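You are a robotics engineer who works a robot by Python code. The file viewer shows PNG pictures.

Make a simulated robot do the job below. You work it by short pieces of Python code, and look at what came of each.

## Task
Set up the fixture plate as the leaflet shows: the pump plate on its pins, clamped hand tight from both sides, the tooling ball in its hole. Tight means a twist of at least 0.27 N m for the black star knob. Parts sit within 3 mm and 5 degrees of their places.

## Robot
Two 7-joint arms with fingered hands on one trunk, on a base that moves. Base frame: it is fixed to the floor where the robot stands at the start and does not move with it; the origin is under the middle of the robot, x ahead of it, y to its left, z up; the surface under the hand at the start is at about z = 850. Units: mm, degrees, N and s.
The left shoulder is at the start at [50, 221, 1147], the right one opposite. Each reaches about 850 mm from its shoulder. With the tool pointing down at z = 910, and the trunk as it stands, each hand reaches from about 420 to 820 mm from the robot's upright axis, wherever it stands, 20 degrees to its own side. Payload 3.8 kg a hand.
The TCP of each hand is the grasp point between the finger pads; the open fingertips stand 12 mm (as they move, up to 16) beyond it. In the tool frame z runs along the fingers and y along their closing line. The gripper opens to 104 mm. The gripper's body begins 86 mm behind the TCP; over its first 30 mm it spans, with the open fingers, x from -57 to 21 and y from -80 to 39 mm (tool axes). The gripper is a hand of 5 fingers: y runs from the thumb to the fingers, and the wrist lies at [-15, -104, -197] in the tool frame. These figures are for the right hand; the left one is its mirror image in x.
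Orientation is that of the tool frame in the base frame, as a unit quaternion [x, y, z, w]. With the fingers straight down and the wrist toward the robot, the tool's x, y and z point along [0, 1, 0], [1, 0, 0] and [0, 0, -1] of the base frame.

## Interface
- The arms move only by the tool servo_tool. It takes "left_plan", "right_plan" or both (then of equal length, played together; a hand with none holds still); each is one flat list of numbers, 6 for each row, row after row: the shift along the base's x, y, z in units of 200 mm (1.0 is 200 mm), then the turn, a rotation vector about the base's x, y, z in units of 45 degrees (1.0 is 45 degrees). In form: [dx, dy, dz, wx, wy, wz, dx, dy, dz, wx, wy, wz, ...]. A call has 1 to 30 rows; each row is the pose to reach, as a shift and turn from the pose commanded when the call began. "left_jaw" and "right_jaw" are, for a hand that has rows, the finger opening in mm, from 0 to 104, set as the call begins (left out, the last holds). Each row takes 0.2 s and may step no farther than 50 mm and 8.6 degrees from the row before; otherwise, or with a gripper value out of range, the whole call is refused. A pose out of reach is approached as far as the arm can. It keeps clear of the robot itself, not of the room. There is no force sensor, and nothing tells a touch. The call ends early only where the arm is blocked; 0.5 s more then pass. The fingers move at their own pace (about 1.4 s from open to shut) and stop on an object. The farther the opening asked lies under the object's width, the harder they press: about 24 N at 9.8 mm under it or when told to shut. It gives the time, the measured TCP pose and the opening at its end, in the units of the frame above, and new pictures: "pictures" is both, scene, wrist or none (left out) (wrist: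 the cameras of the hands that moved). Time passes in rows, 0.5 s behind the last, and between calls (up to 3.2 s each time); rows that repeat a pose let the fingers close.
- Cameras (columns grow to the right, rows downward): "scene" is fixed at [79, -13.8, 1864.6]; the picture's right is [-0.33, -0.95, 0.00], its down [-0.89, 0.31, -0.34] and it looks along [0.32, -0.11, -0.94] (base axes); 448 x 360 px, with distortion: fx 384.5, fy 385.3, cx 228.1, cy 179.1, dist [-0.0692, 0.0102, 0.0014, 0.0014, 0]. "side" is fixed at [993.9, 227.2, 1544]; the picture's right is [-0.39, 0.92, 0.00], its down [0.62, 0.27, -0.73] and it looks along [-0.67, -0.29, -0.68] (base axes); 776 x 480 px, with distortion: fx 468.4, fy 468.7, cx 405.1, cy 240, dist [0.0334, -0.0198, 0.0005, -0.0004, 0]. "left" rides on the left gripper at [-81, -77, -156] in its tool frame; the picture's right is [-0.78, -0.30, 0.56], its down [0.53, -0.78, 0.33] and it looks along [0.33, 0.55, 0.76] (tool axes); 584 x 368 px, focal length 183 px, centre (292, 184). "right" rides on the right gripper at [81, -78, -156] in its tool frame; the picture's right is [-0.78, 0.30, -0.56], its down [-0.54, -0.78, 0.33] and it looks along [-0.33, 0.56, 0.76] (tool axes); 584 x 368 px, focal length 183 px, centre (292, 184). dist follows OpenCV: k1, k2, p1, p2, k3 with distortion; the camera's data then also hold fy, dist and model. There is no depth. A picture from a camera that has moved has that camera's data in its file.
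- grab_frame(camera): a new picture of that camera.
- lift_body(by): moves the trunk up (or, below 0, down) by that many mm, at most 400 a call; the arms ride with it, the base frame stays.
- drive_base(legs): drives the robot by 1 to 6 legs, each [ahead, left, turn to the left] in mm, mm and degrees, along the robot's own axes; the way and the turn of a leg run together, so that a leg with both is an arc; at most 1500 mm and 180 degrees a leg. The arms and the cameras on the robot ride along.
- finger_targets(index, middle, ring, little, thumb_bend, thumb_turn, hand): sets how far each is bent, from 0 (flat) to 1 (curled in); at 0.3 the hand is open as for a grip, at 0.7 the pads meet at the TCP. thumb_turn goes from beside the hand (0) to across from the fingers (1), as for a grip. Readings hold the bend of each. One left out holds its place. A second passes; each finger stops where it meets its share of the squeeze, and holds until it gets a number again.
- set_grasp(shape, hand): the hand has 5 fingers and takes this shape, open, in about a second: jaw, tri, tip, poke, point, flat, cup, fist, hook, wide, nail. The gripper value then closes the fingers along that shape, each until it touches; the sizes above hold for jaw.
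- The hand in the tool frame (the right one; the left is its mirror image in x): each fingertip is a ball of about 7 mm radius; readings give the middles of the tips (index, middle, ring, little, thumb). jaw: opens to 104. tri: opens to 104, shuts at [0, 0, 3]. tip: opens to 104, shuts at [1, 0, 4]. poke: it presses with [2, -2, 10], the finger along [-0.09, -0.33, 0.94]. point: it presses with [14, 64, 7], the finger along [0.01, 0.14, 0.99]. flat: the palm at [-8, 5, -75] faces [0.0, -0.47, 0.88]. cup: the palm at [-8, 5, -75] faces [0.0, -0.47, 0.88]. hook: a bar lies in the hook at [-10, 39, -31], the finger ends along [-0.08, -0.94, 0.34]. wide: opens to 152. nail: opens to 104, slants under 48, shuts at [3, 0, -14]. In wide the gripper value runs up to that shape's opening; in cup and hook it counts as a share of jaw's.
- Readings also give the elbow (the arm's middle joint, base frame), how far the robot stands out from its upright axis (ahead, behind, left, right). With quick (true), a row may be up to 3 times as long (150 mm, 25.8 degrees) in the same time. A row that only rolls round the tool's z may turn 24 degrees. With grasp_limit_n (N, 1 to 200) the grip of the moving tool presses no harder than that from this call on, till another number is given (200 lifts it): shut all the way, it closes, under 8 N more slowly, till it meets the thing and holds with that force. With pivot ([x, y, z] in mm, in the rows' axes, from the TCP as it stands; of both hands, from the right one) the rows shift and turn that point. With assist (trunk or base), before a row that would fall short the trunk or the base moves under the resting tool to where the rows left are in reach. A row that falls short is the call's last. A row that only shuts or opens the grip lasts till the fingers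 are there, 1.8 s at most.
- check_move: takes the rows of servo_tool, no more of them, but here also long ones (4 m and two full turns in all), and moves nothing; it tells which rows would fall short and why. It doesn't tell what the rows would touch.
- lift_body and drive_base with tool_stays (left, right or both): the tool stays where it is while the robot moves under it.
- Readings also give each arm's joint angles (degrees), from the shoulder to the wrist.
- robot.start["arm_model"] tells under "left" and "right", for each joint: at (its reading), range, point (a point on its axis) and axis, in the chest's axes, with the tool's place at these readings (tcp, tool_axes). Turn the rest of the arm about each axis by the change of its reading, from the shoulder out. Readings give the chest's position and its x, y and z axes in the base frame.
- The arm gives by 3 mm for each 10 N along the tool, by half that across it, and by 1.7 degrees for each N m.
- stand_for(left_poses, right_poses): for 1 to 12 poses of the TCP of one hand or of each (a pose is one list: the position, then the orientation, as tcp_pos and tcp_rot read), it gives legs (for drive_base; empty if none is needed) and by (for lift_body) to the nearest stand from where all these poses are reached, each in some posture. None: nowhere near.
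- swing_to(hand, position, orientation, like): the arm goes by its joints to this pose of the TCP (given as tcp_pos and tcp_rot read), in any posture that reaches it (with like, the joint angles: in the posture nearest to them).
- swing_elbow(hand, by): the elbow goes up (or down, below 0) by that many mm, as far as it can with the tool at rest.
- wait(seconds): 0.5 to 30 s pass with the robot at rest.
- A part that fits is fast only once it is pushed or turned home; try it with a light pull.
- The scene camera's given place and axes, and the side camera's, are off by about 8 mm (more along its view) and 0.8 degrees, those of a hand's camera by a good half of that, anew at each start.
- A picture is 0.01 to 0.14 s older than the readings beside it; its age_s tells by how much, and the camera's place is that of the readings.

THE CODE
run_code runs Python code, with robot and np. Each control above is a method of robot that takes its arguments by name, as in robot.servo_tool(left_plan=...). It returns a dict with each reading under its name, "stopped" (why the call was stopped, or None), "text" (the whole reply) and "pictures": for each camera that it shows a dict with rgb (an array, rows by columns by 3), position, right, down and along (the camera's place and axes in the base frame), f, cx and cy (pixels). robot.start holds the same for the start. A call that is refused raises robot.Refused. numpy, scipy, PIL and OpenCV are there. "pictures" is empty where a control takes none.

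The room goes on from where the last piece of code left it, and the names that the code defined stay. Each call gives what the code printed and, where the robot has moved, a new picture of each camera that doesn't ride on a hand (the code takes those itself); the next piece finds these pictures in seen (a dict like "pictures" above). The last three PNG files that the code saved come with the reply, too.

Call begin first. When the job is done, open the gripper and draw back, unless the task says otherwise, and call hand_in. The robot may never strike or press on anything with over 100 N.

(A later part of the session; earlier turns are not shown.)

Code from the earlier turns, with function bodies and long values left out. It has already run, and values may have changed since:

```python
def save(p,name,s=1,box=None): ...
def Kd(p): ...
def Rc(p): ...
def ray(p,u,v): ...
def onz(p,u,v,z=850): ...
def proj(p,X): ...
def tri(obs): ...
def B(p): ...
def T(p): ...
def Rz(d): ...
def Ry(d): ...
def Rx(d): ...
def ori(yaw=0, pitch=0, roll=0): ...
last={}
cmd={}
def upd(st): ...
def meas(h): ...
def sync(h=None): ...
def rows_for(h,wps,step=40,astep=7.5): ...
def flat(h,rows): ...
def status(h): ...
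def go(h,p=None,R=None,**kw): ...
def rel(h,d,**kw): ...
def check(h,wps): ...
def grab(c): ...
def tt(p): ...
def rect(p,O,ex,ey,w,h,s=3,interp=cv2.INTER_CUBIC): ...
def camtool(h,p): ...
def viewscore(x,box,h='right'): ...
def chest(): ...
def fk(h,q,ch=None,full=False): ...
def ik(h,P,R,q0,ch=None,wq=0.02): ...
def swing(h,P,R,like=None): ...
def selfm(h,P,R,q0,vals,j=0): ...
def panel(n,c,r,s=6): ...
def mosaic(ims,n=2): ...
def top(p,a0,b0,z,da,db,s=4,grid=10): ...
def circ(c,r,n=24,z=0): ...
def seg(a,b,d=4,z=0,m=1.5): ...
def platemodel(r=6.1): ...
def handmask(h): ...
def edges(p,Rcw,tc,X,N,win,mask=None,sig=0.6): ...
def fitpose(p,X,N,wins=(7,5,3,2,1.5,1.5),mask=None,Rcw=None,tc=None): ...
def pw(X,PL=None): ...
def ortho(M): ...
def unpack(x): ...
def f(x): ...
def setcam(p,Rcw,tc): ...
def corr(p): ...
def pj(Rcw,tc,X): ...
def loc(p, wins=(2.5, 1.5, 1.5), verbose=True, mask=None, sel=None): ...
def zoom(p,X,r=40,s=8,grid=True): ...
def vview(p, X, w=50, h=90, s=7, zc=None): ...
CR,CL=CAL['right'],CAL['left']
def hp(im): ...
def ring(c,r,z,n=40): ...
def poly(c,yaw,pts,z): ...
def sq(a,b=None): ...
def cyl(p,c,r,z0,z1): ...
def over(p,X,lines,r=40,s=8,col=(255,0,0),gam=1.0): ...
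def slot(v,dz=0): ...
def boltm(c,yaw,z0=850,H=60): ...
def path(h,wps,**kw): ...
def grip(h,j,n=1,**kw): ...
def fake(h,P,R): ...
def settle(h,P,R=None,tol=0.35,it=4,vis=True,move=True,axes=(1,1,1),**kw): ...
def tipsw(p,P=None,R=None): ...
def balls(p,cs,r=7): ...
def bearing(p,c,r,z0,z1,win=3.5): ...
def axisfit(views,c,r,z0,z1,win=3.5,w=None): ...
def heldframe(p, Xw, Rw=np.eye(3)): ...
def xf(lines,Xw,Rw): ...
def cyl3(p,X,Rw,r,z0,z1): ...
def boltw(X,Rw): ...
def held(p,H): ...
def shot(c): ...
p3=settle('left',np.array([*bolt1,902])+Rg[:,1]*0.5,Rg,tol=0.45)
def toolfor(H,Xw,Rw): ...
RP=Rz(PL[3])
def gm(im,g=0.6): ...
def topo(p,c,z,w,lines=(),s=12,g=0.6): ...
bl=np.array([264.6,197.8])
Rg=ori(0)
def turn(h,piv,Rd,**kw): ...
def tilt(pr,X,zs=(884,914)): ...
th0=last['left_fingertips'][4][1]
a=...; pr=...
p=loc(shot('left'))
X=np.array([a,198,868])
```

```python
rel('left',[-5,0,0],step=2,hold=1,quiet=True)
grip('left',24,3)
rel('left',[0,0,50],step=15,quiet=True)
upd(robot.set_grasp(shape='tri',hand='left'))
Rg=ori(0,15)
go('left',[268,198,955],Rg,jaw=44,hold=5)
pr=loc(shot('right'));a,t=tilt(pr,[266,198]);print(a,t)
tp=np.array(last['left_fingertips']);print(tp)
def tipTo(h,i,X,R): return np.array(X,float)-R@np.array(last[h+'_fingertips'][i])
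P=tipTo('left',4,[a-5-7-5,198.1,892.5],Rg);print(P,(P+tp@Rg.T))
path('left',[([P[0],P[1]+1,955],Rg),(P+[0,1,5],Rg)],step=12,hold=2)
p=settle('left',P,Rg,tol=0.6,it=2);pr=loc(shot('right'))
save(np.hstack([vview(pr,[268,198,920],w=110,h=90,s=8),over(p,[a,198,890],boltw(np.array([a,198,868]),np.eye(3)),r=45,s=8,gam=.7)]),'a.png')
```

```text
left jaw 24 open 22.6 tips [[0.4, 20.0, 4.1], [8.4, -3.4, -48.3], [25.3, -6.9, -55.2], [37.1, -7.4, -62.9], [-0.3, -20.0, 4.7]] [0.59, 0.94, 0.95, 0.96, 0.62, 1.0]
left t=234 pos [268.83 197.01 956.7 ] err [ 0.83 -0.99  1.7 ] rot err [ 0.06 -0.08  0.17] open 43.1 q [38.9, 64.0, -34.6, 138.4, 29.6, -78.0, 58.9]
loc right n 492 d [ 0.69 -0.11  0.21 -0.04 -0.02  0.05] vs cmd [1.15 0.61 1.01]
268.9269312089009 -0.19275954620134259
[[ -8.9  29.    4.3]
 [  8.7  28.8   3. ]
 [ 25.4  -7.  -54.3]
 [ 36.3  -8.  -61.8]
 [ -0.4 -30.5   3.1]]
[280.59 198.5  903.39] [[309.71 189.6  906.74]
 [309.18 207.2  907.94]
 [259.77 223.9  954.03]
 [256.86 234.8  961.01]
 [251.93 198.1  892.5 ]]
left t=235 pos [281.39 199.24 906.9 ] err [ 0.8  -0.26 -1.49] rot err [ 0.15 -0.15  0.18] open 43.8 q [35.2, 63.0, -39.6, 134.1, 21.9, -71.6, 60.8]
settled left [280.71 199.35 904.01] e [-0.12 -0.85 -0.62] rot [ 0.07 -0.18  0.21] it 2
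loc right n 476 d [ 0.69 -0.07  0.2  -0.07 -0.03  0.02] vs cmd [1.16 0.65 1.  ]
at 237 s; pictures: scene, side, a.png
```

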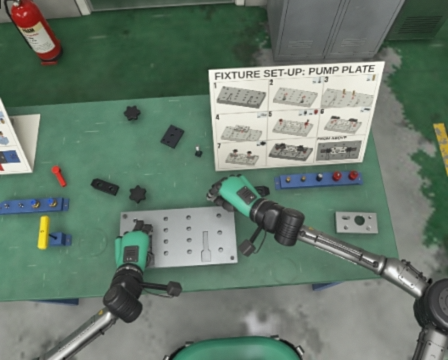

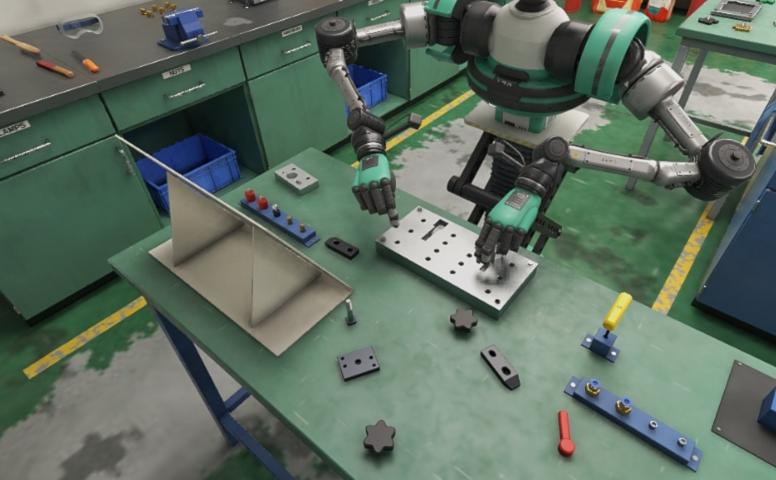

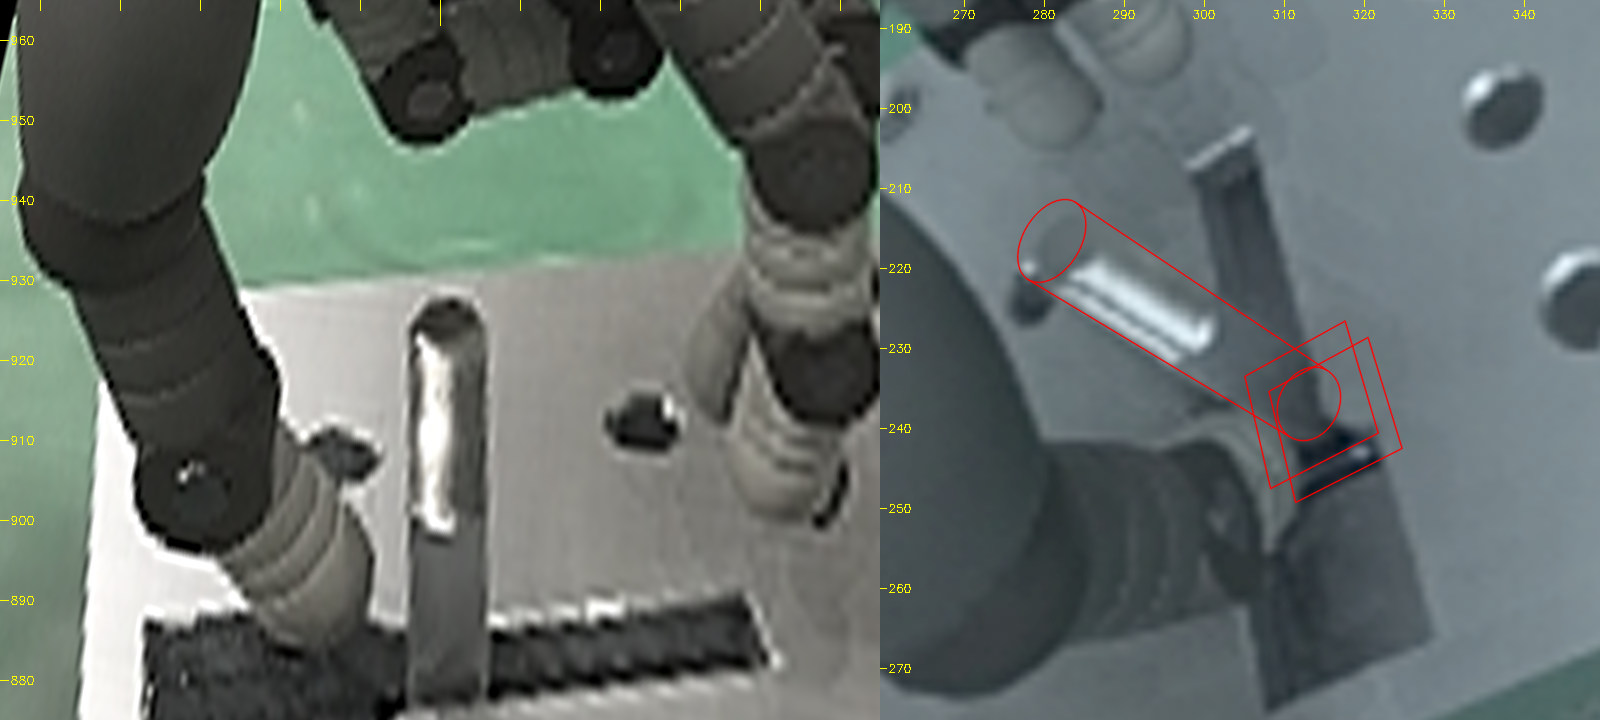

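```python
rel('left',[3,-0.7,-2.5],step=2,hold=1,quiet=True)
th0=last['left_fingertips'][4][1]
def pushloop(h,obs,a,b,n,goal,stepd=3):
    th0=last[h+'_fingertips'][4][1];lag=0
    for i in range(n):
        d=min(stepd,goal-a)
        if d<0.4: break
        rel(h,[d,0,0],step=1.5,hold=1,quiet=True)
        pr=loc(shot(obs),verbose=False);a1,t=tilt(pr,[a+d*0.6,b],zs=(900,915));tp=last[h+'_fingertips']
        print(i,'bolt a %.1f tilt %.1f'%(a1,t),tp[4],meas(h)[0]-cmd[h][0])
        lag=lag+d-(a1-a) if a1-a<0.5*d else 0
        a=a1
        if tp[4][1]<th0-2.5 or lag>4.5: print('lagging');break
    return a,pr
a,pr=pushloop('left','right',a,198,6,304)
save(vview(pr,[a,198,920],w=110,h=90,s=8),'a.png')
```

```text
0 bolt a 270.8 tilt 0.8 [-0.4, -30.5, 3.1] [-0.18 -1.71 -0.85]
1 bolt a 273.2 tilt 1.2 [-0.6, -30.6, 3.2] [ 0.6  -0.76 -1.05]
2 bolt a 276.6 tilt 1.6 [-0.6, -30.6, 3.2] [ 0.34 -0.52  0.35]
3 bolt a 279.1 tilt 0.4 [-0.6, -30.6, 3.2] [-0.36 -1.34  1.55]
4 bolt a 282.7 tilt -4.7 [-0.6, -30.6, 3.2] [-0.15  0.18  1.15]
5 bolt a 279.5 tilt 22.7 [-0.6, -30.6, 3.2] [ 0.56  0.27 -0.55]
lagging
at 242 s; pictures: scene, side, a.png
```

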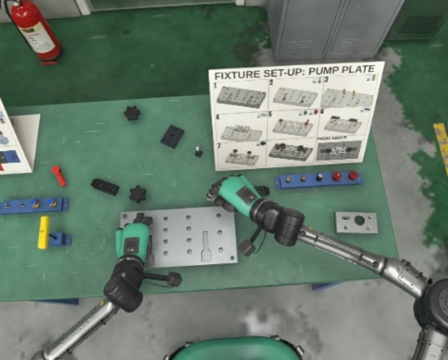

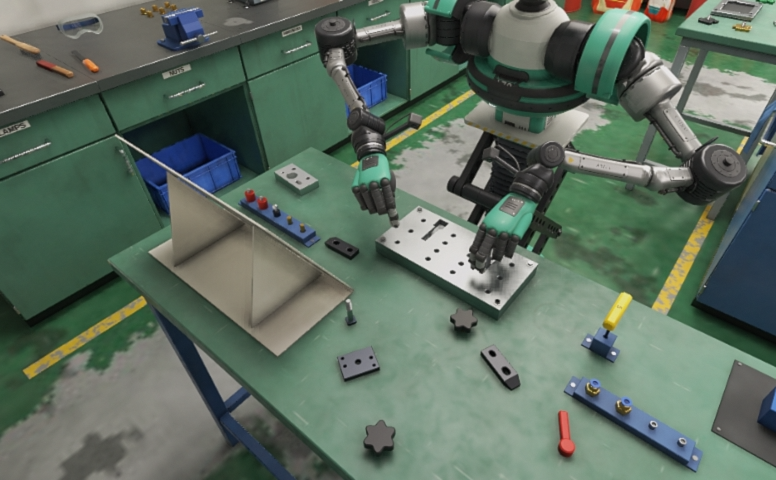

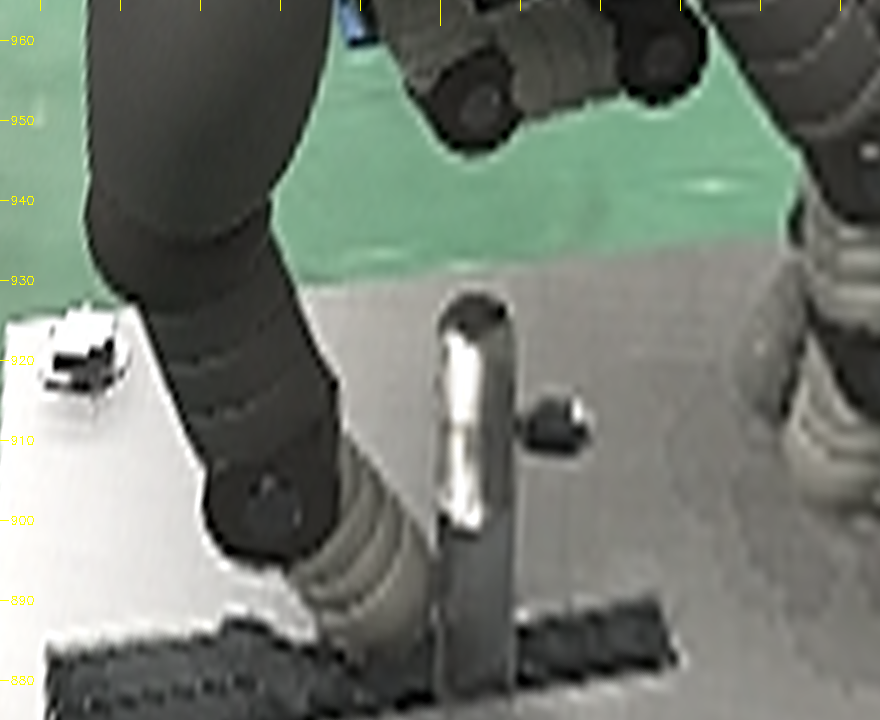

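```python
def pushloop(h,obs,a,b,n,goal,stepd=3,zr=(884,897)):
    th0=last[h+'_fingertips'][4][1];lag=0;pr=None
    for i in range(n):
        d=min(stepd,goal-a)
        if d<0.35: break
        rel(h,[d,0,0],step=1.5,hold=2,quiet=True)
        pr=loc(shot(obs),verbose=False);e,val,s=bearing(pr,[a+d*0.8,b],4.8,*zr,win=2.8);a1=a+d*0.8+s/e[0];tp=last[h+'_fingertips']
        print(i,'bolt a %.1f'%a1,tp[4],meas(h)[0]-cmd[h][0])
        lag=lag+d-(a1-a) if a1-a<0.5*d else 0
        a=a1
        if tp[4][1]<th0-1.5 or lag>3: print('lagging');break
    return a,pr
a,pr=pushloop('left','right',284.2,198,9,303.9)
save(vview(pr,[a,198,920],w=110,h=90,s=8),'a.png')
```

```text
0 bolt a 287.5 [-0.6, -30.6, 3.2] [-0.29 -1.11 -0.35]
1 bolt a 291.6 [-0.6, -30.6, 3.2] [ 1.84 -1.65  0.05]
2 bolt a 294.4 [-0.6, -30.6, 3.2] [ 0.01 -1.75 -1.65]
3 bolt a 296.9 [-0.6, -30.6, 3.2] [-0.3  -1.73  0.05]
4 bolt a 300.4 [-0.6, -30.6, 3.2] [ 0.95 -0.96  0.65]
5 bolt a 303.6 [-0.6, -30.6, 3.2] [ 1.24 -0.47  0.05]
at 248 s; pictures: scene, side, a.png
```

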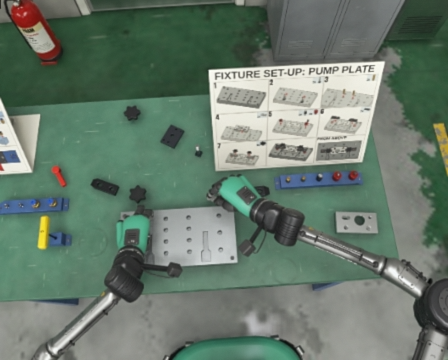

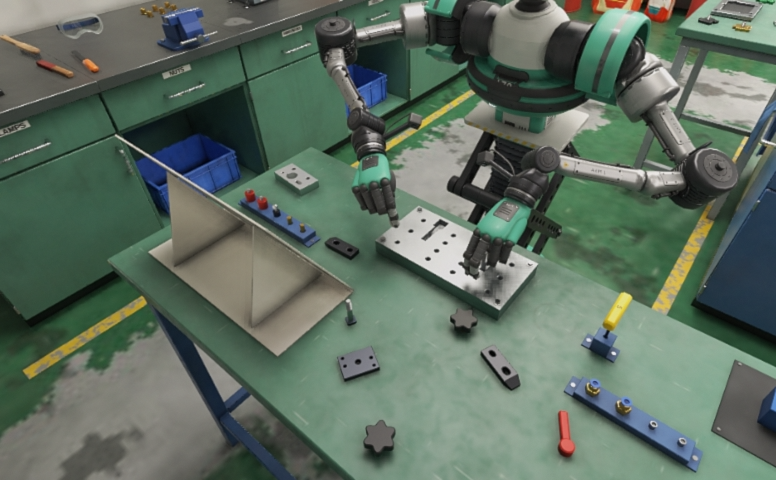

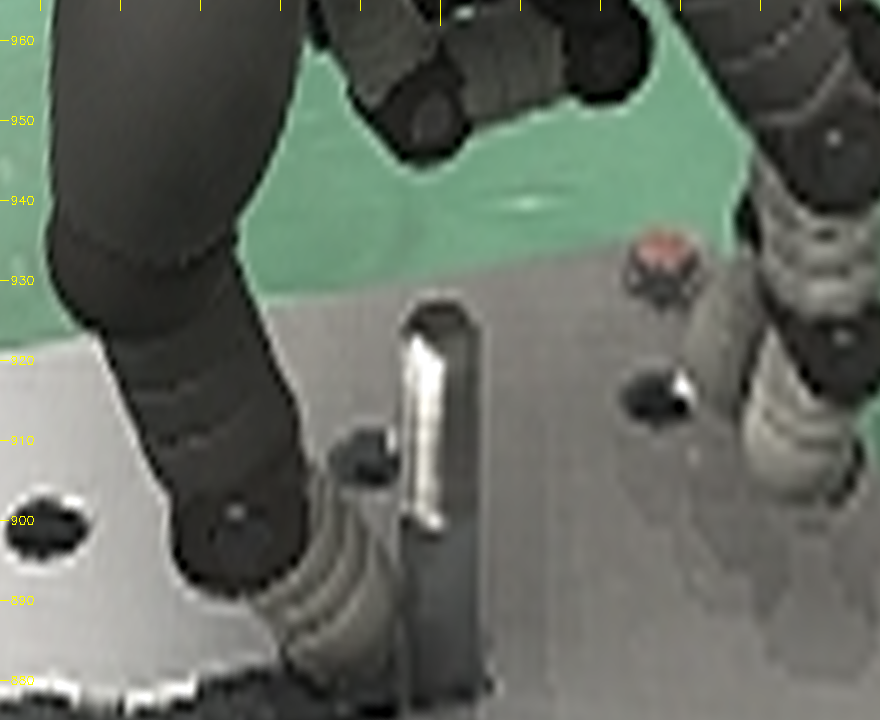

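```python
path('left',[(cmd['left'][0]+[-8,0,3],None),(cmd['left'][0]+[-8,0,80],None)],step=12)
go('right',[330,-170,1000],ori(20,10,5))
upd(robot.set_grasp(shape='tip',hand='left'))
vs=[CL[0],CL[1],CR[1],CR[4],CR[0],CL[5]]
bolt2=axisfit(vs,[539,65],5,866,882);bolt2=axisfit(vs,bolt2,5,866,882)
print(check('left',[([440,150,990],ori(-20)),([520,110,960],ori(-20))]))
path('left',[([440,170,1000],ori(-10)),([530,140,960],ori(-10))],jaw=24,hold=2)
pa=loc(shot('left'))
save(mosaic([topo(pa,bolt2,856,40,s=16),over(pa,[*bolt2,880],boltm(bolt2,20,H=59),r=40,s=8,gam=.7)]),'a.png');save(pa,'b.png',2)
```

```text
left t=250 pos [311.9  198.47 983.8 ] err [ 1.45 -0.45  1.25] rot err [-0.05  0.06 -0.12] open 43.9 q [47.4, 56.8, -35.2, 129.5, 33.6, -80.8, 51.6]
right t=252 pos [ 331.3  -169.32  999.5 ] err [ 1.3   0.68 -0.5 ] rot err [ 0.16 -0.07  0.12] open 0.1 q [115.4, 66.6, -105.0, 117.3, 71.7, -45.7, 41.7]
axis [543.06  63.57] res [ 0.13  0.11 -0.08  0.28 -0.13 -0.31]
axis [543.63  63.57] res [-0.33  0.   -0.34  0.42 -0.01  0.24]
every row is in reach
left fingertips at the last pose, as now bent (base frame): [[578.0, -68.0, 958.0], [533.0, -24.0, 1006.0], [540.0, -10.0, 1014.0], [545.0, 1.0, 1021.0], [482.0, 1.0, 957.0]]
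left t=255 pos [530.5  139.55 962.3 ] err [ 0.5  -0.45  2.3 ] rot err [0.   0.   0.08] open 23.0 q [81.8, 13.9, -46.2, 47.5, 42.9, -69.6, 11.8]
loc left n 19 d [ 0.71 -0.   -0.21 -0.   -0.06 -0.01] vs cmd [ 1.21 -0.46  2.09]
at 255 s; pictures: scene, side, a.png, b.png
```

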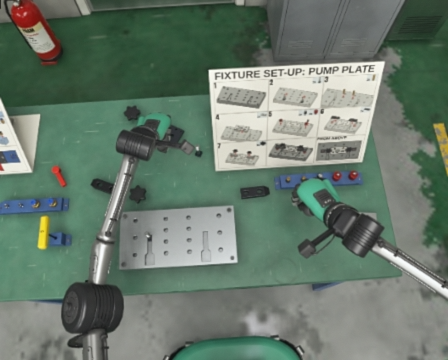

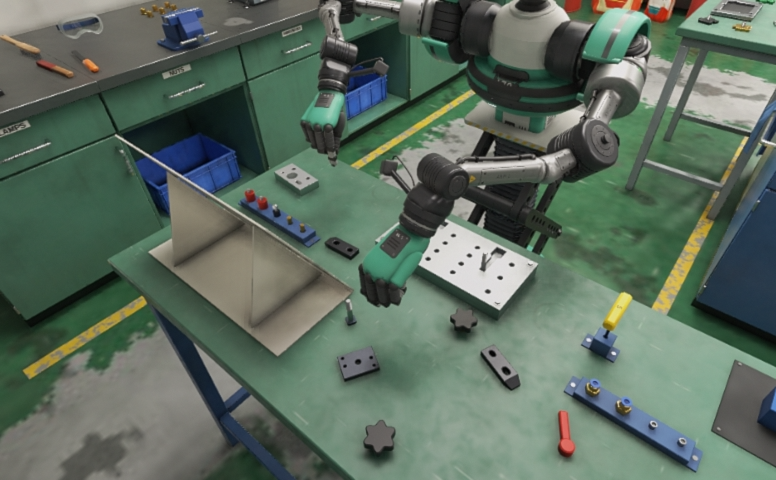

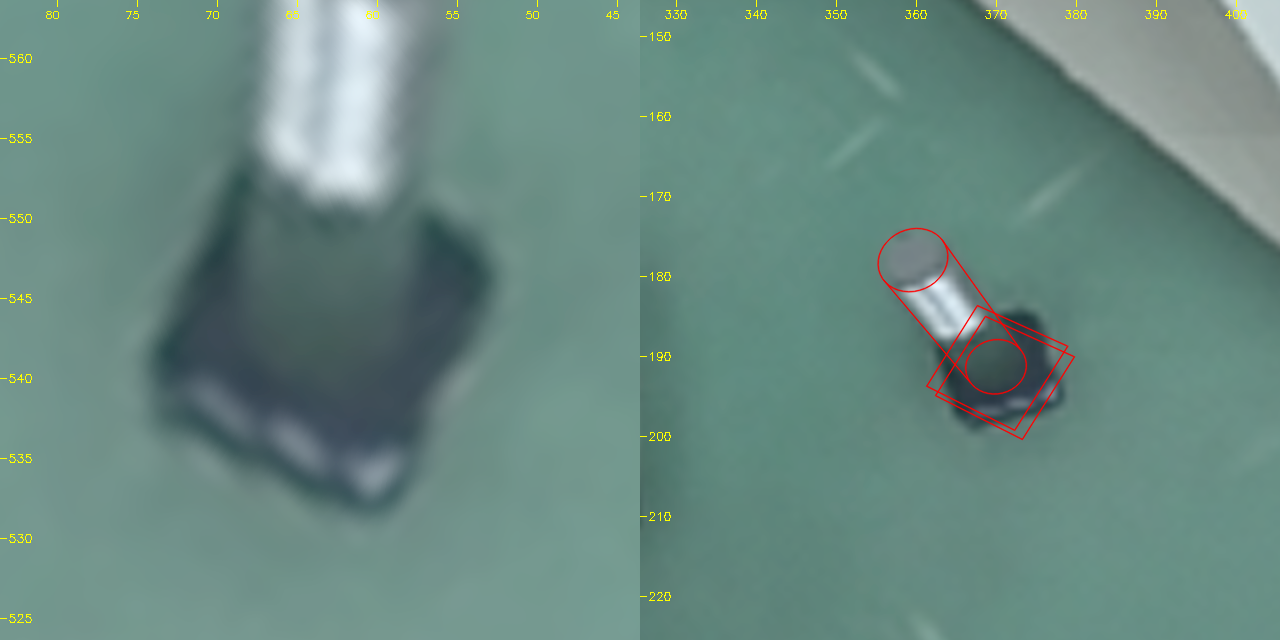

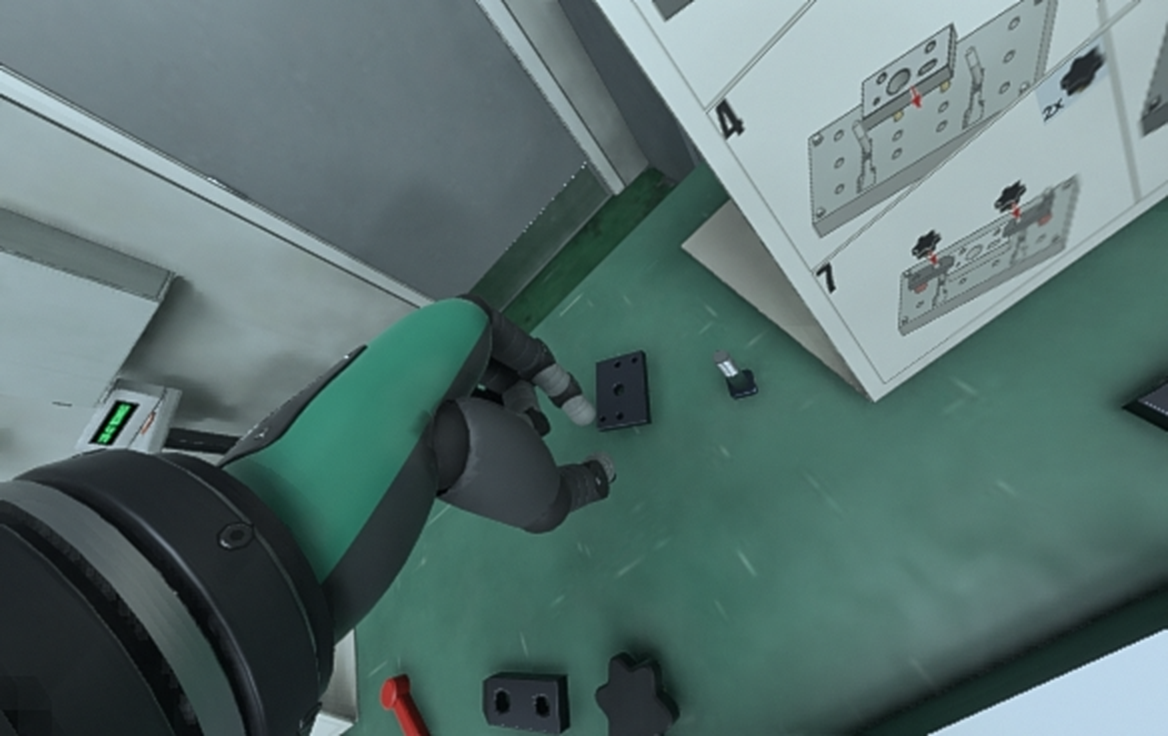

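```python
Rg=ori(-25)
c=check('left',[([*bolt2,945],Rg),([*bolt2,902],Rg),([*bolt2,980],Rg),([244,54,980],ori(0)),([244,54,920],ori(0))]);print(c[:300])
if c.startswith('every'):
    go('left',[*bolt2,945],Rg,hold=2,step=25)
    pb=shot('left');pb['Pv'],pb['Rv']=pb['P'],pb['R']
    b2=axisfit([pa,pb]+vs,bolt2,5,866,882)
    save(mosaic([topo(pb,bolt2,856,40,[poly(bolt2,-25,sq(17),0)],s=16),over(pb,[*bolt2,880],boltm(bolt2,-25,H=58.5),r=32,s=10,gam=.7)]),'a.png');print(pb['tips'])
```

```text
every row is in reach
left fingertips at the last pose, as now bent (base frame): [[264.0, -19.0, 916.0], [248.0, -5.0, 967.0], [250.0, 12.0, 975.0], [252.0, 23.0, 981.0], [233.0, -9.0, 916.0]]
left t=257 pos [545.48  63.07 944.4 ] err [ 1.86 -0.5  -0.6 ] rot err [-0.06  0.25  0.15] open 23.8 q [93.3, -5.3, -42.6, 10.9, 50.9, -57.4, -14.6]
axis [548.65  63.32] res [ 1.54 -0.46 -2.23 -1.53 -0.45  0.06  0.16 -0.92]
[[  0.   18.9   4.2]
 [  7.1  -3.6 -46.9]
 [ 25.2  -7.7 -54.4]
 [ 35.9  -8.  -60.8]
 [  0.  -20.6   2.8]]
at 257 s; pictures: scene, side, a.png
```

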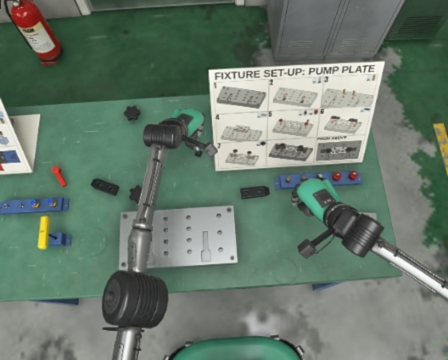

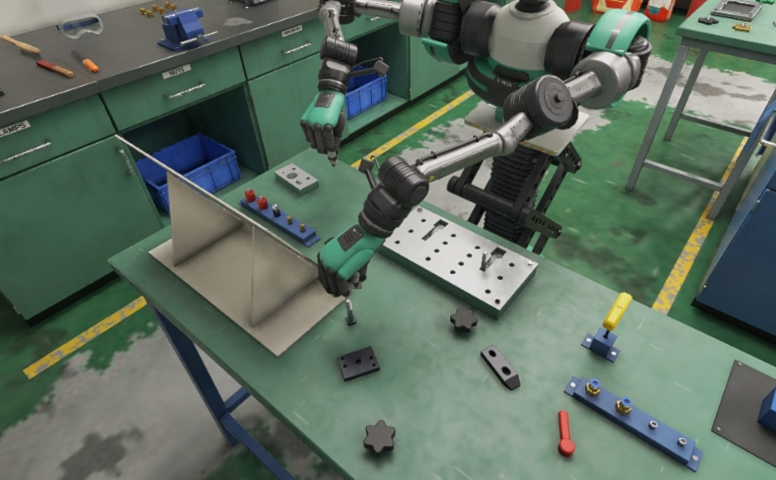

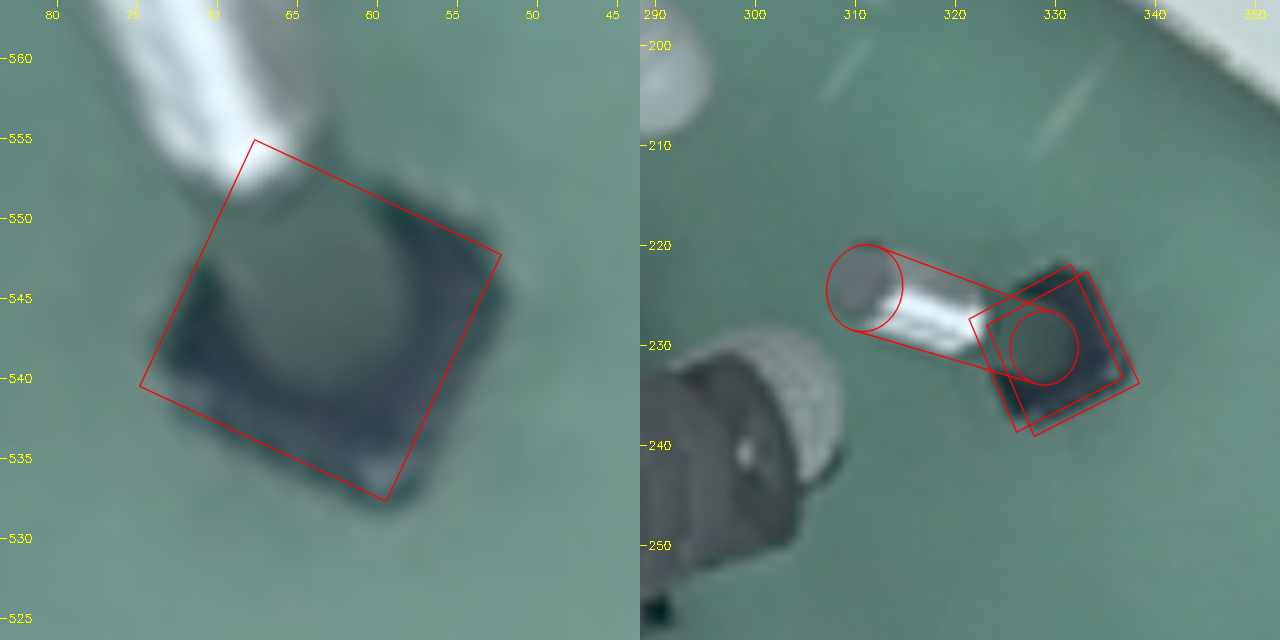

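```python
bolt2=np.array([543.8,63.3])
go('left',[bolt2[0]-1.2,bolt2[1]+0.3,902.5],step=10,hold=3)
pb=shot('left');pb['Pv'],pb['Rv']=pb['P'],pb['R']
print(proj(pb,[*bolt2,908.5]),proj(p3,[391.7,325.8,908.5]))
save(mosaic([over(p3,p3['Pv'],boltm([391.7,325.8],18,H=58.5),r=32,s=10,gam=.7),over(pb,pb['P'],boltm(bolt2,-25,H=58.5),r=32,s=10,gam=.7)]),'a.png');print(pb['tips'])
```

```text
left t=258 pos [541.97  63.03 902.1 ] err [-0.63 -0.57 -0.4 ] rot err [0.01 0.16 0.15] open 23.8 q [89.3, -5.2, -43.9, 10.9, 51.6, -53.4, -15.2]
[[288.57 215.12]] [[289.69 216.69]]
[[  0.   18.9   4.2]
 [  7.1  -3.6 -46.9]
 [ 25.2  -7.7 -54.4]
 [ 35.9  -8.  -60.8]
 [  0.  -20.6   2.8]]
at 258 s; pictures: scene, side, a.png
```

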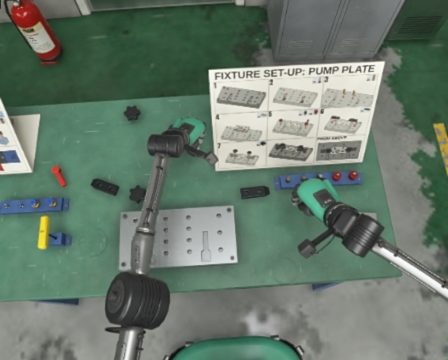

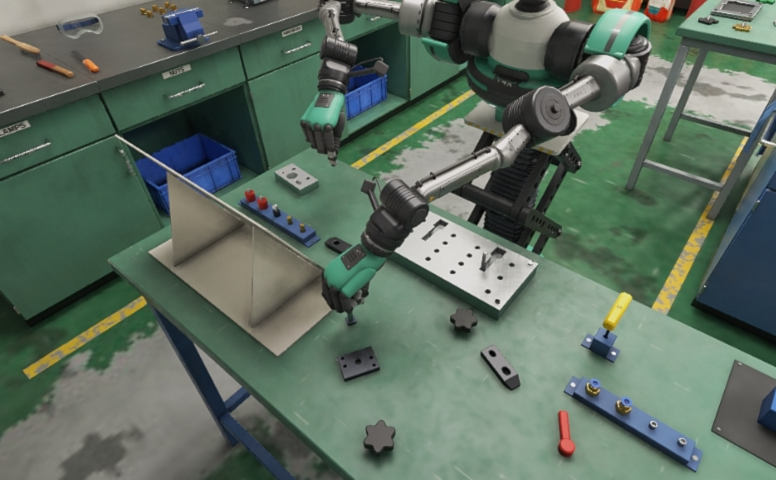

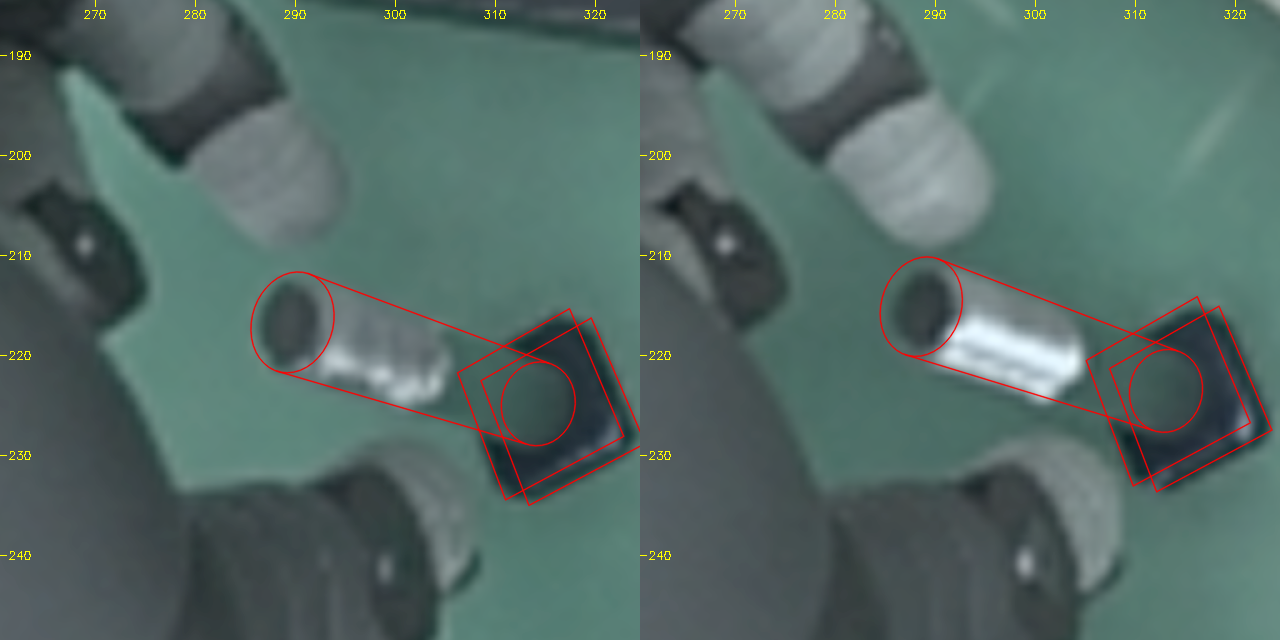

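```python
rel('left',[1.1,-0.2,0],hold=2)
grip('left',15,2);grip('left',0,6,grasp_limit_n=7)
pb=shot('left');pb['Pv'],pb['Rv']=pb['P'],pb['R']
H=(np.array([0,-0.6,52.0]),Rg.T@Rz(-25))
ims=[over(pb,pb['P'],boltw(*held(pb,H)),r=36,s=9,gam=.7)]
rel('left',[0,0,12],step=4,hold=1)
pb=shot('left');pb['Pv'],pb['Rv']=pb['P'],pb['R']
ims.append(over(pb,pb['P'],boltw(*held(pb,H)),r=36,s=9,gam=.7));save(mosaic(ims),'a.png');print(pb['tips'])
```

```text
left t=260 pos [541.81  62.46 901.  ] err [-1.89 -0.94 -1.5 ] rot err [0.01 0.16 0.15] open 23.8 q [89.5, -6.2, -38.2, 9.4, 46.6, -53.3, -16.2]
left jaw 15 open 16.5 tips [[-1.6, 14.0, 4.4], [9.2, -3.7, -48.5], [25.2, -7.7, -54.4], [36.2, -7.6, -62.2], [0.3, -15.1, 2.8]] [0.64, 0.93, 0.95, 0.96, 0.64, 1.0]
left jaw 0 open 2.9 tips [[-0.5, 8.8, 4.5], [9.1, -2.6, -58.1], [25.1, -5.1, -65.7], [37.4, -4.4, -69.6], [-0.1, -10.5, 3.6]] [0.67, 1.0, 1.0, 1.0, 0.68, 1.0]
left t=264 pos [541.35  62.65 912.9 ] err [-2.35 -0.75 -1.6 ] rot err [0.01 0.16 0.15] open 2.5 q [88.0, -2.6, -45.1, 17.6, 51.1, -56.4, -11.9]
[[ -0.5   8.8   4.5]
 [  8.4  -2.6 -59.3]
 [ 25.3  -5.1 -66.3]
 [ 37.4  -4.4 -69.6]
 [ -0.1 -10.5   3.6]]
at 264 s; pictures: scene, side, a.png
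```

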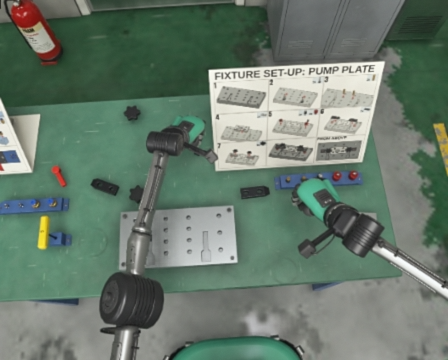

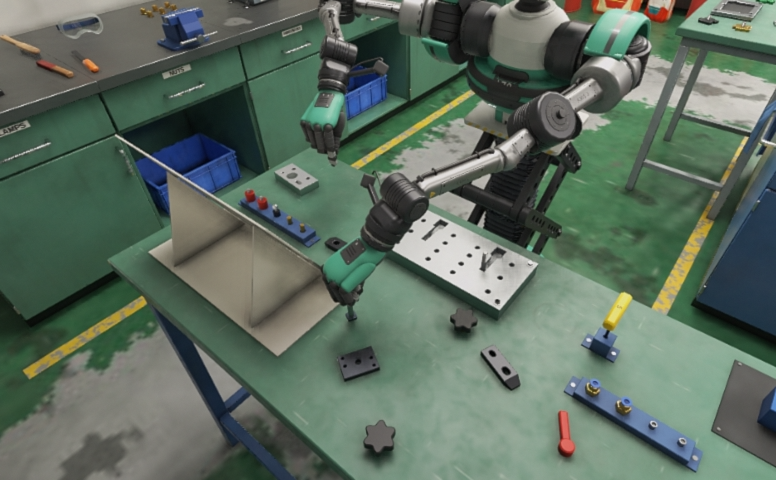

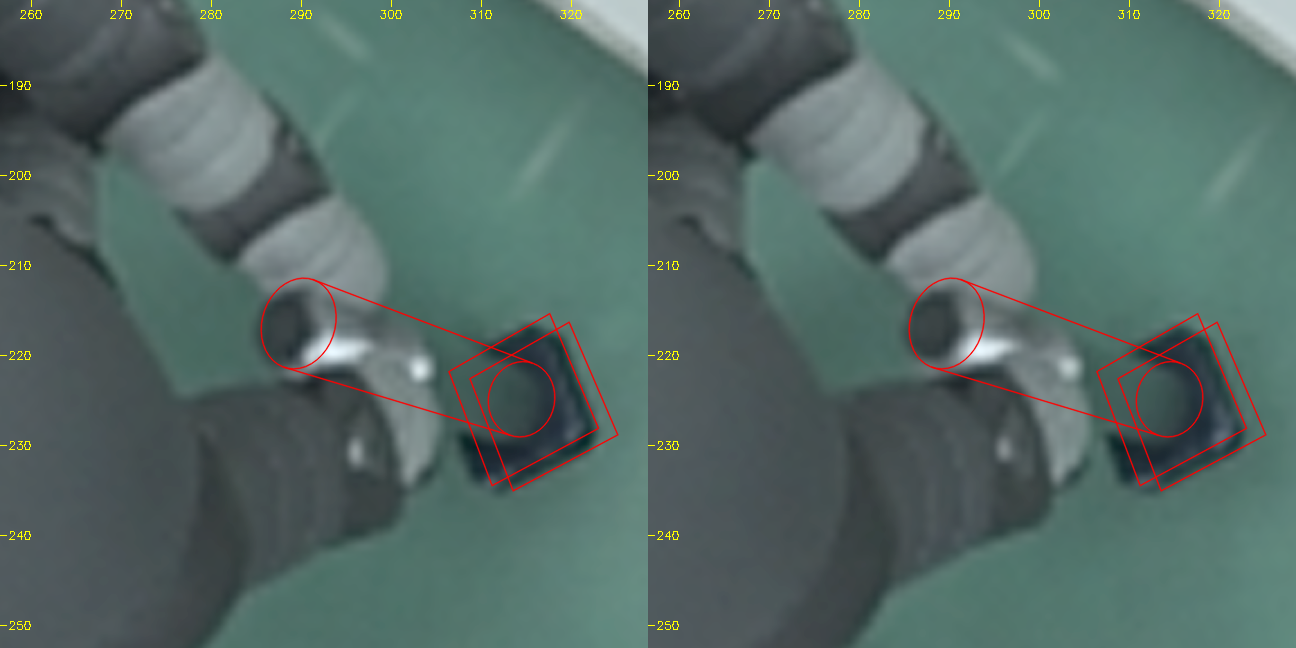

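```python
H=(np.array([0.8,-0.9,51.0]),H[1])
go('right',[365,-120,965],ori(30,28,22))
P,R=toolfor(H,pw([-55,-72,8]),RP)
path('left',[([540,64,965],None),([P[0]+40,P[1],965],R),([P[0],P[1],960],R)],step=20,astep=4)
go('left',P,R,step=10,hold=2)
p=settle('left',P,R,tol=0.5);pr=loc(shot('right'))
X,Rw=held(p,H);print(X)
save(mosaic([over(q,X+[0,0,20],lambda q:boltw(X,Rw)(q)+[slot(-72)],r=40,s=8,gam=0.7) for q in(p,pr)]+[topo(q,X,X[2]+6,40,[poly(X,0,sq(17),0)],s=16) for q in(p,pr)]),'a.png');print(p['tips'])
```

```text
right t=266 pos [ 363.71 -120.07  965.  ] err [-1.29 -0.07 -0.  ] rot err [ 0.06 -0.12 -0.09] open 0.1 q [91.6, 64.5, -94.6, 104.8, 115.4, -14.4, -12.0]
left t=270 pos [241.81  53.46 959.2 ] err [-2.73  0.17 -0.8 ] rot err [-0.05 -0.25 -0.19] open 2.6 q [61.9, 32.1, -54.6, 126.8, 33.7, -106.5, 65.3]
left t=271 pos [240.42  53.6  939.2 ] err [-4.12  0.31 -1.57] rot err [ 0.02 -0.16 -0.19] open 2.6 q [59.7, 33.0, -56.1, 126.7, 31.5, -104.2, 65.5]
settled left [245.01  53.59 941.72] e [-0.47 -0.3  -0.95] rot [ 0.09 -0.03  0.08] it 4
loc right n 473 d [ 0.78 -0.12  0.    0.05 -0.02  0.1 ] vs cmd [-0.43 -0.06  0.  ]
[244.09  54.32 890.71]
[[ -0.5   8.8   4.5]
 [  8.4  -2.6 -59.3]
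 [ 25.3  -5.1 -66.3]
 [ 37.4  -4.4 -69.6]
 [  0.5  -9.8   2.8]]
at 274 s; pictures: scene, side, a.png
```

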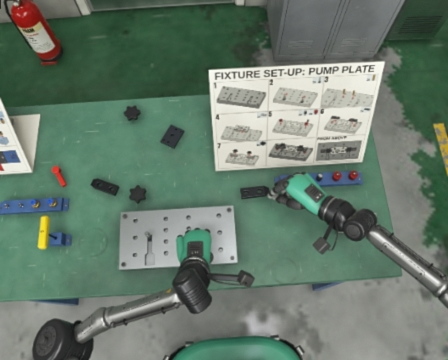

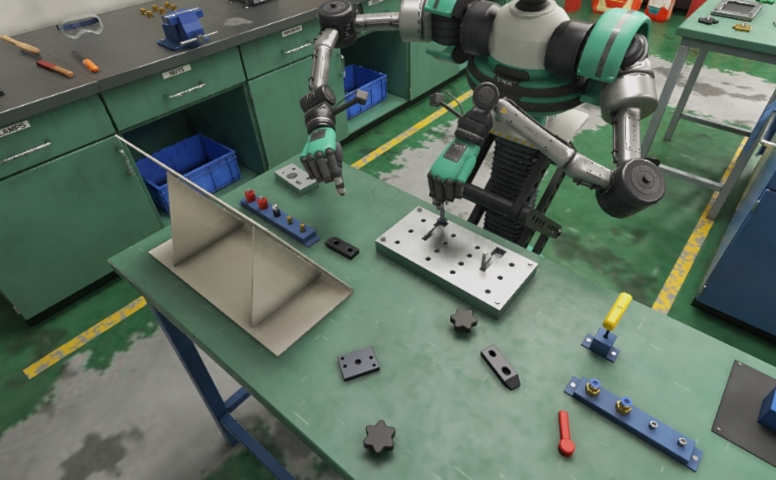

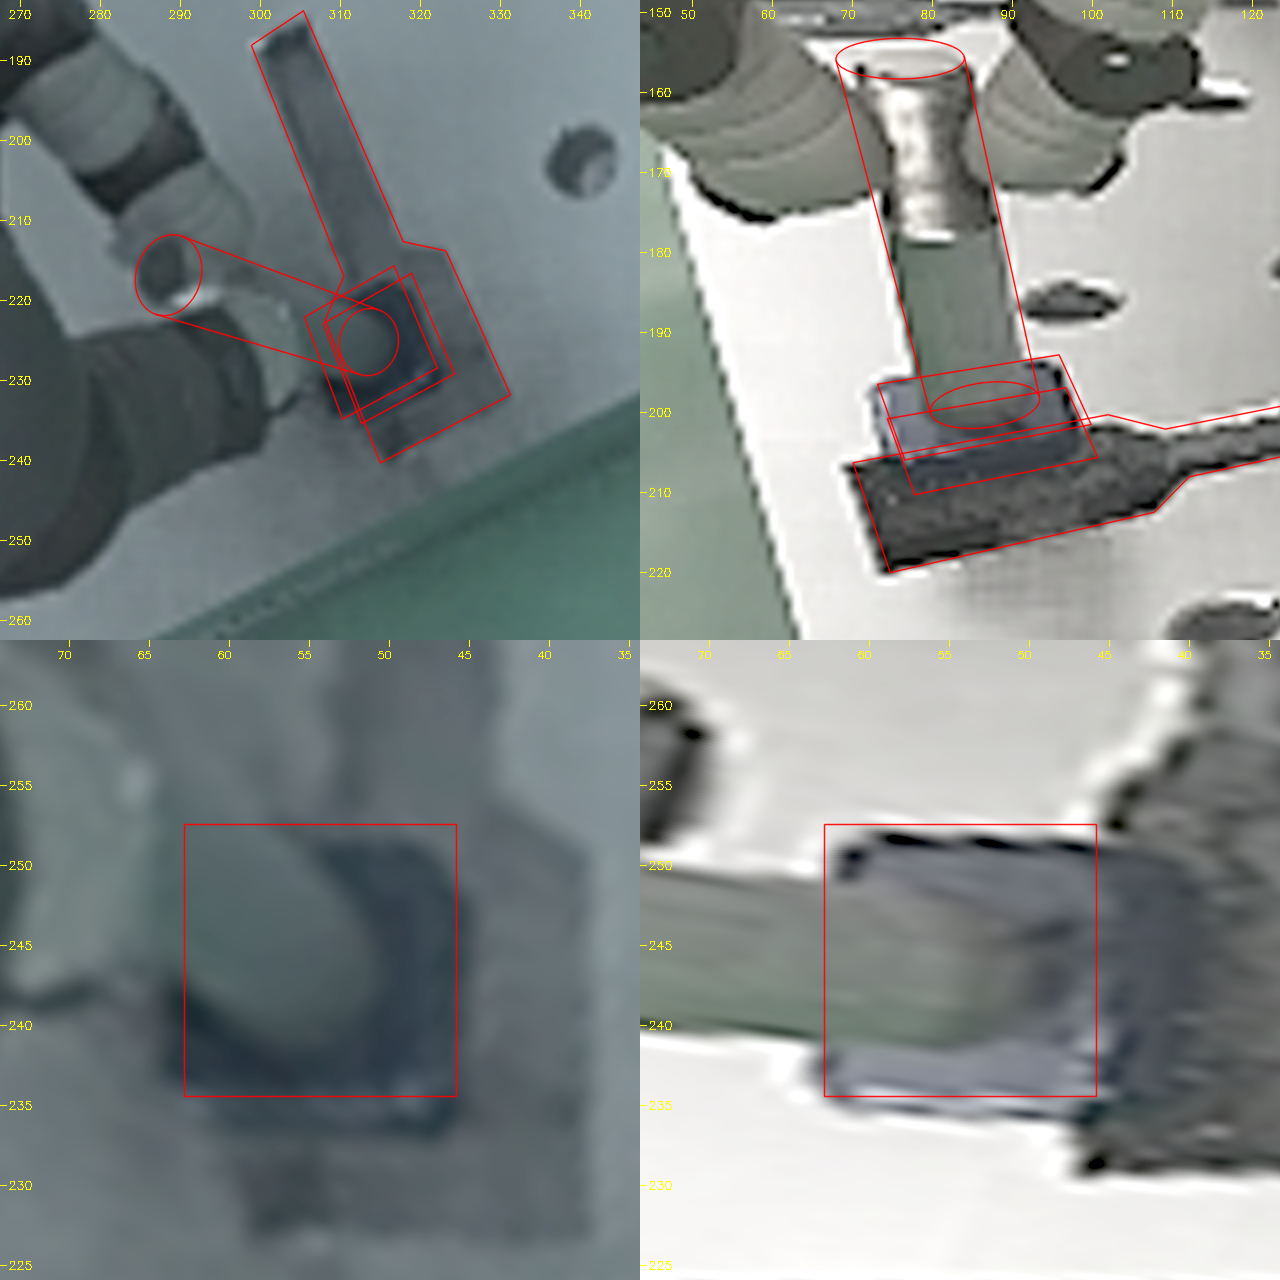

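```python
H=heldframe(p,[243.0,54.6,890.7],Ry(1.2)@Rz(-3.5))
def gov(h,P,R,p,**kw): # move by the difference between the goal and the pose seen in p
    return go(h,cmd[h][0]+np.array(P)-p['Pv'],R@p['Rv'].T@cmd[h][1],**kw)
P,R=toolfor(H,pw([-54.5,-72,5]),RP)
gov('left',P,R,p,hold=2,astep=3)
p=settle('left',P,R,tol=0.6,it=2)
rel('left',[0,0,-17.5],step=4,hold=2)
P,R=toolfor(H,pw([-54.5,-72,-13.4]),RP)
p=settle('left',P,R,tol=0.5,it=2);pr=loc(shot('right'))
X,Rw=held(p,H);print(X,p['tips'])
save(mosaic([over(q,X+[0,0,20],lambda q:boltw(X,Rw)(q)+[slot(-72)],r=40,s=8,gam=0.7) for q in(p,pr)]+[topo(q,X,X[2]+6,40,[poly(X,0,sq(17),0)],s=16) for q in(p,pr)]),'a.png')
```

```text
left t=275 pos [244.74  52.62 939.  ] err [-2.17 -0.6   0.81] rot err [-0.11  0.08 -0.02] open 3.4 q [59.6, 31.8, -57.0, 126.2, 28.8, -105.9, 68.4]
settled left [245.98  52.7  938.12] e [-0.85  0.44 -0.31] rot [ 0.01  0.16 -0.03] it 2
left t=278 pos [246.31  53.68 921.  ] err [-1.26 -0.17 -0.13] rot err [0.12 0.02 0.07] open 3.4 q [58.8, 32.8, -59.0, 125.6, 27.2, -103.3, 69.2]
settled left [245.14  53.3  919.71] e [-0.01 -0.16 -0.3 ] rot [-0.07  0.11 -0.07] it 1
loc right n 456 d [ 0.82 -0.1  -0.1   0.1  -0.01  0.13] vs cmd [-0.37 -0.14 -0.1 ]
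[244.24  54.31 868.67] [[ -0.5   8.8   4.5]
 [  8.4  -2.6 -59.3]
 [ 25.3  -5.1 -66.3]
 [ 37.4  -4.4 -69.6]
 [  0.5  -9.8   2.8]]
at 279 s; pictures: scene, side, a.png
```

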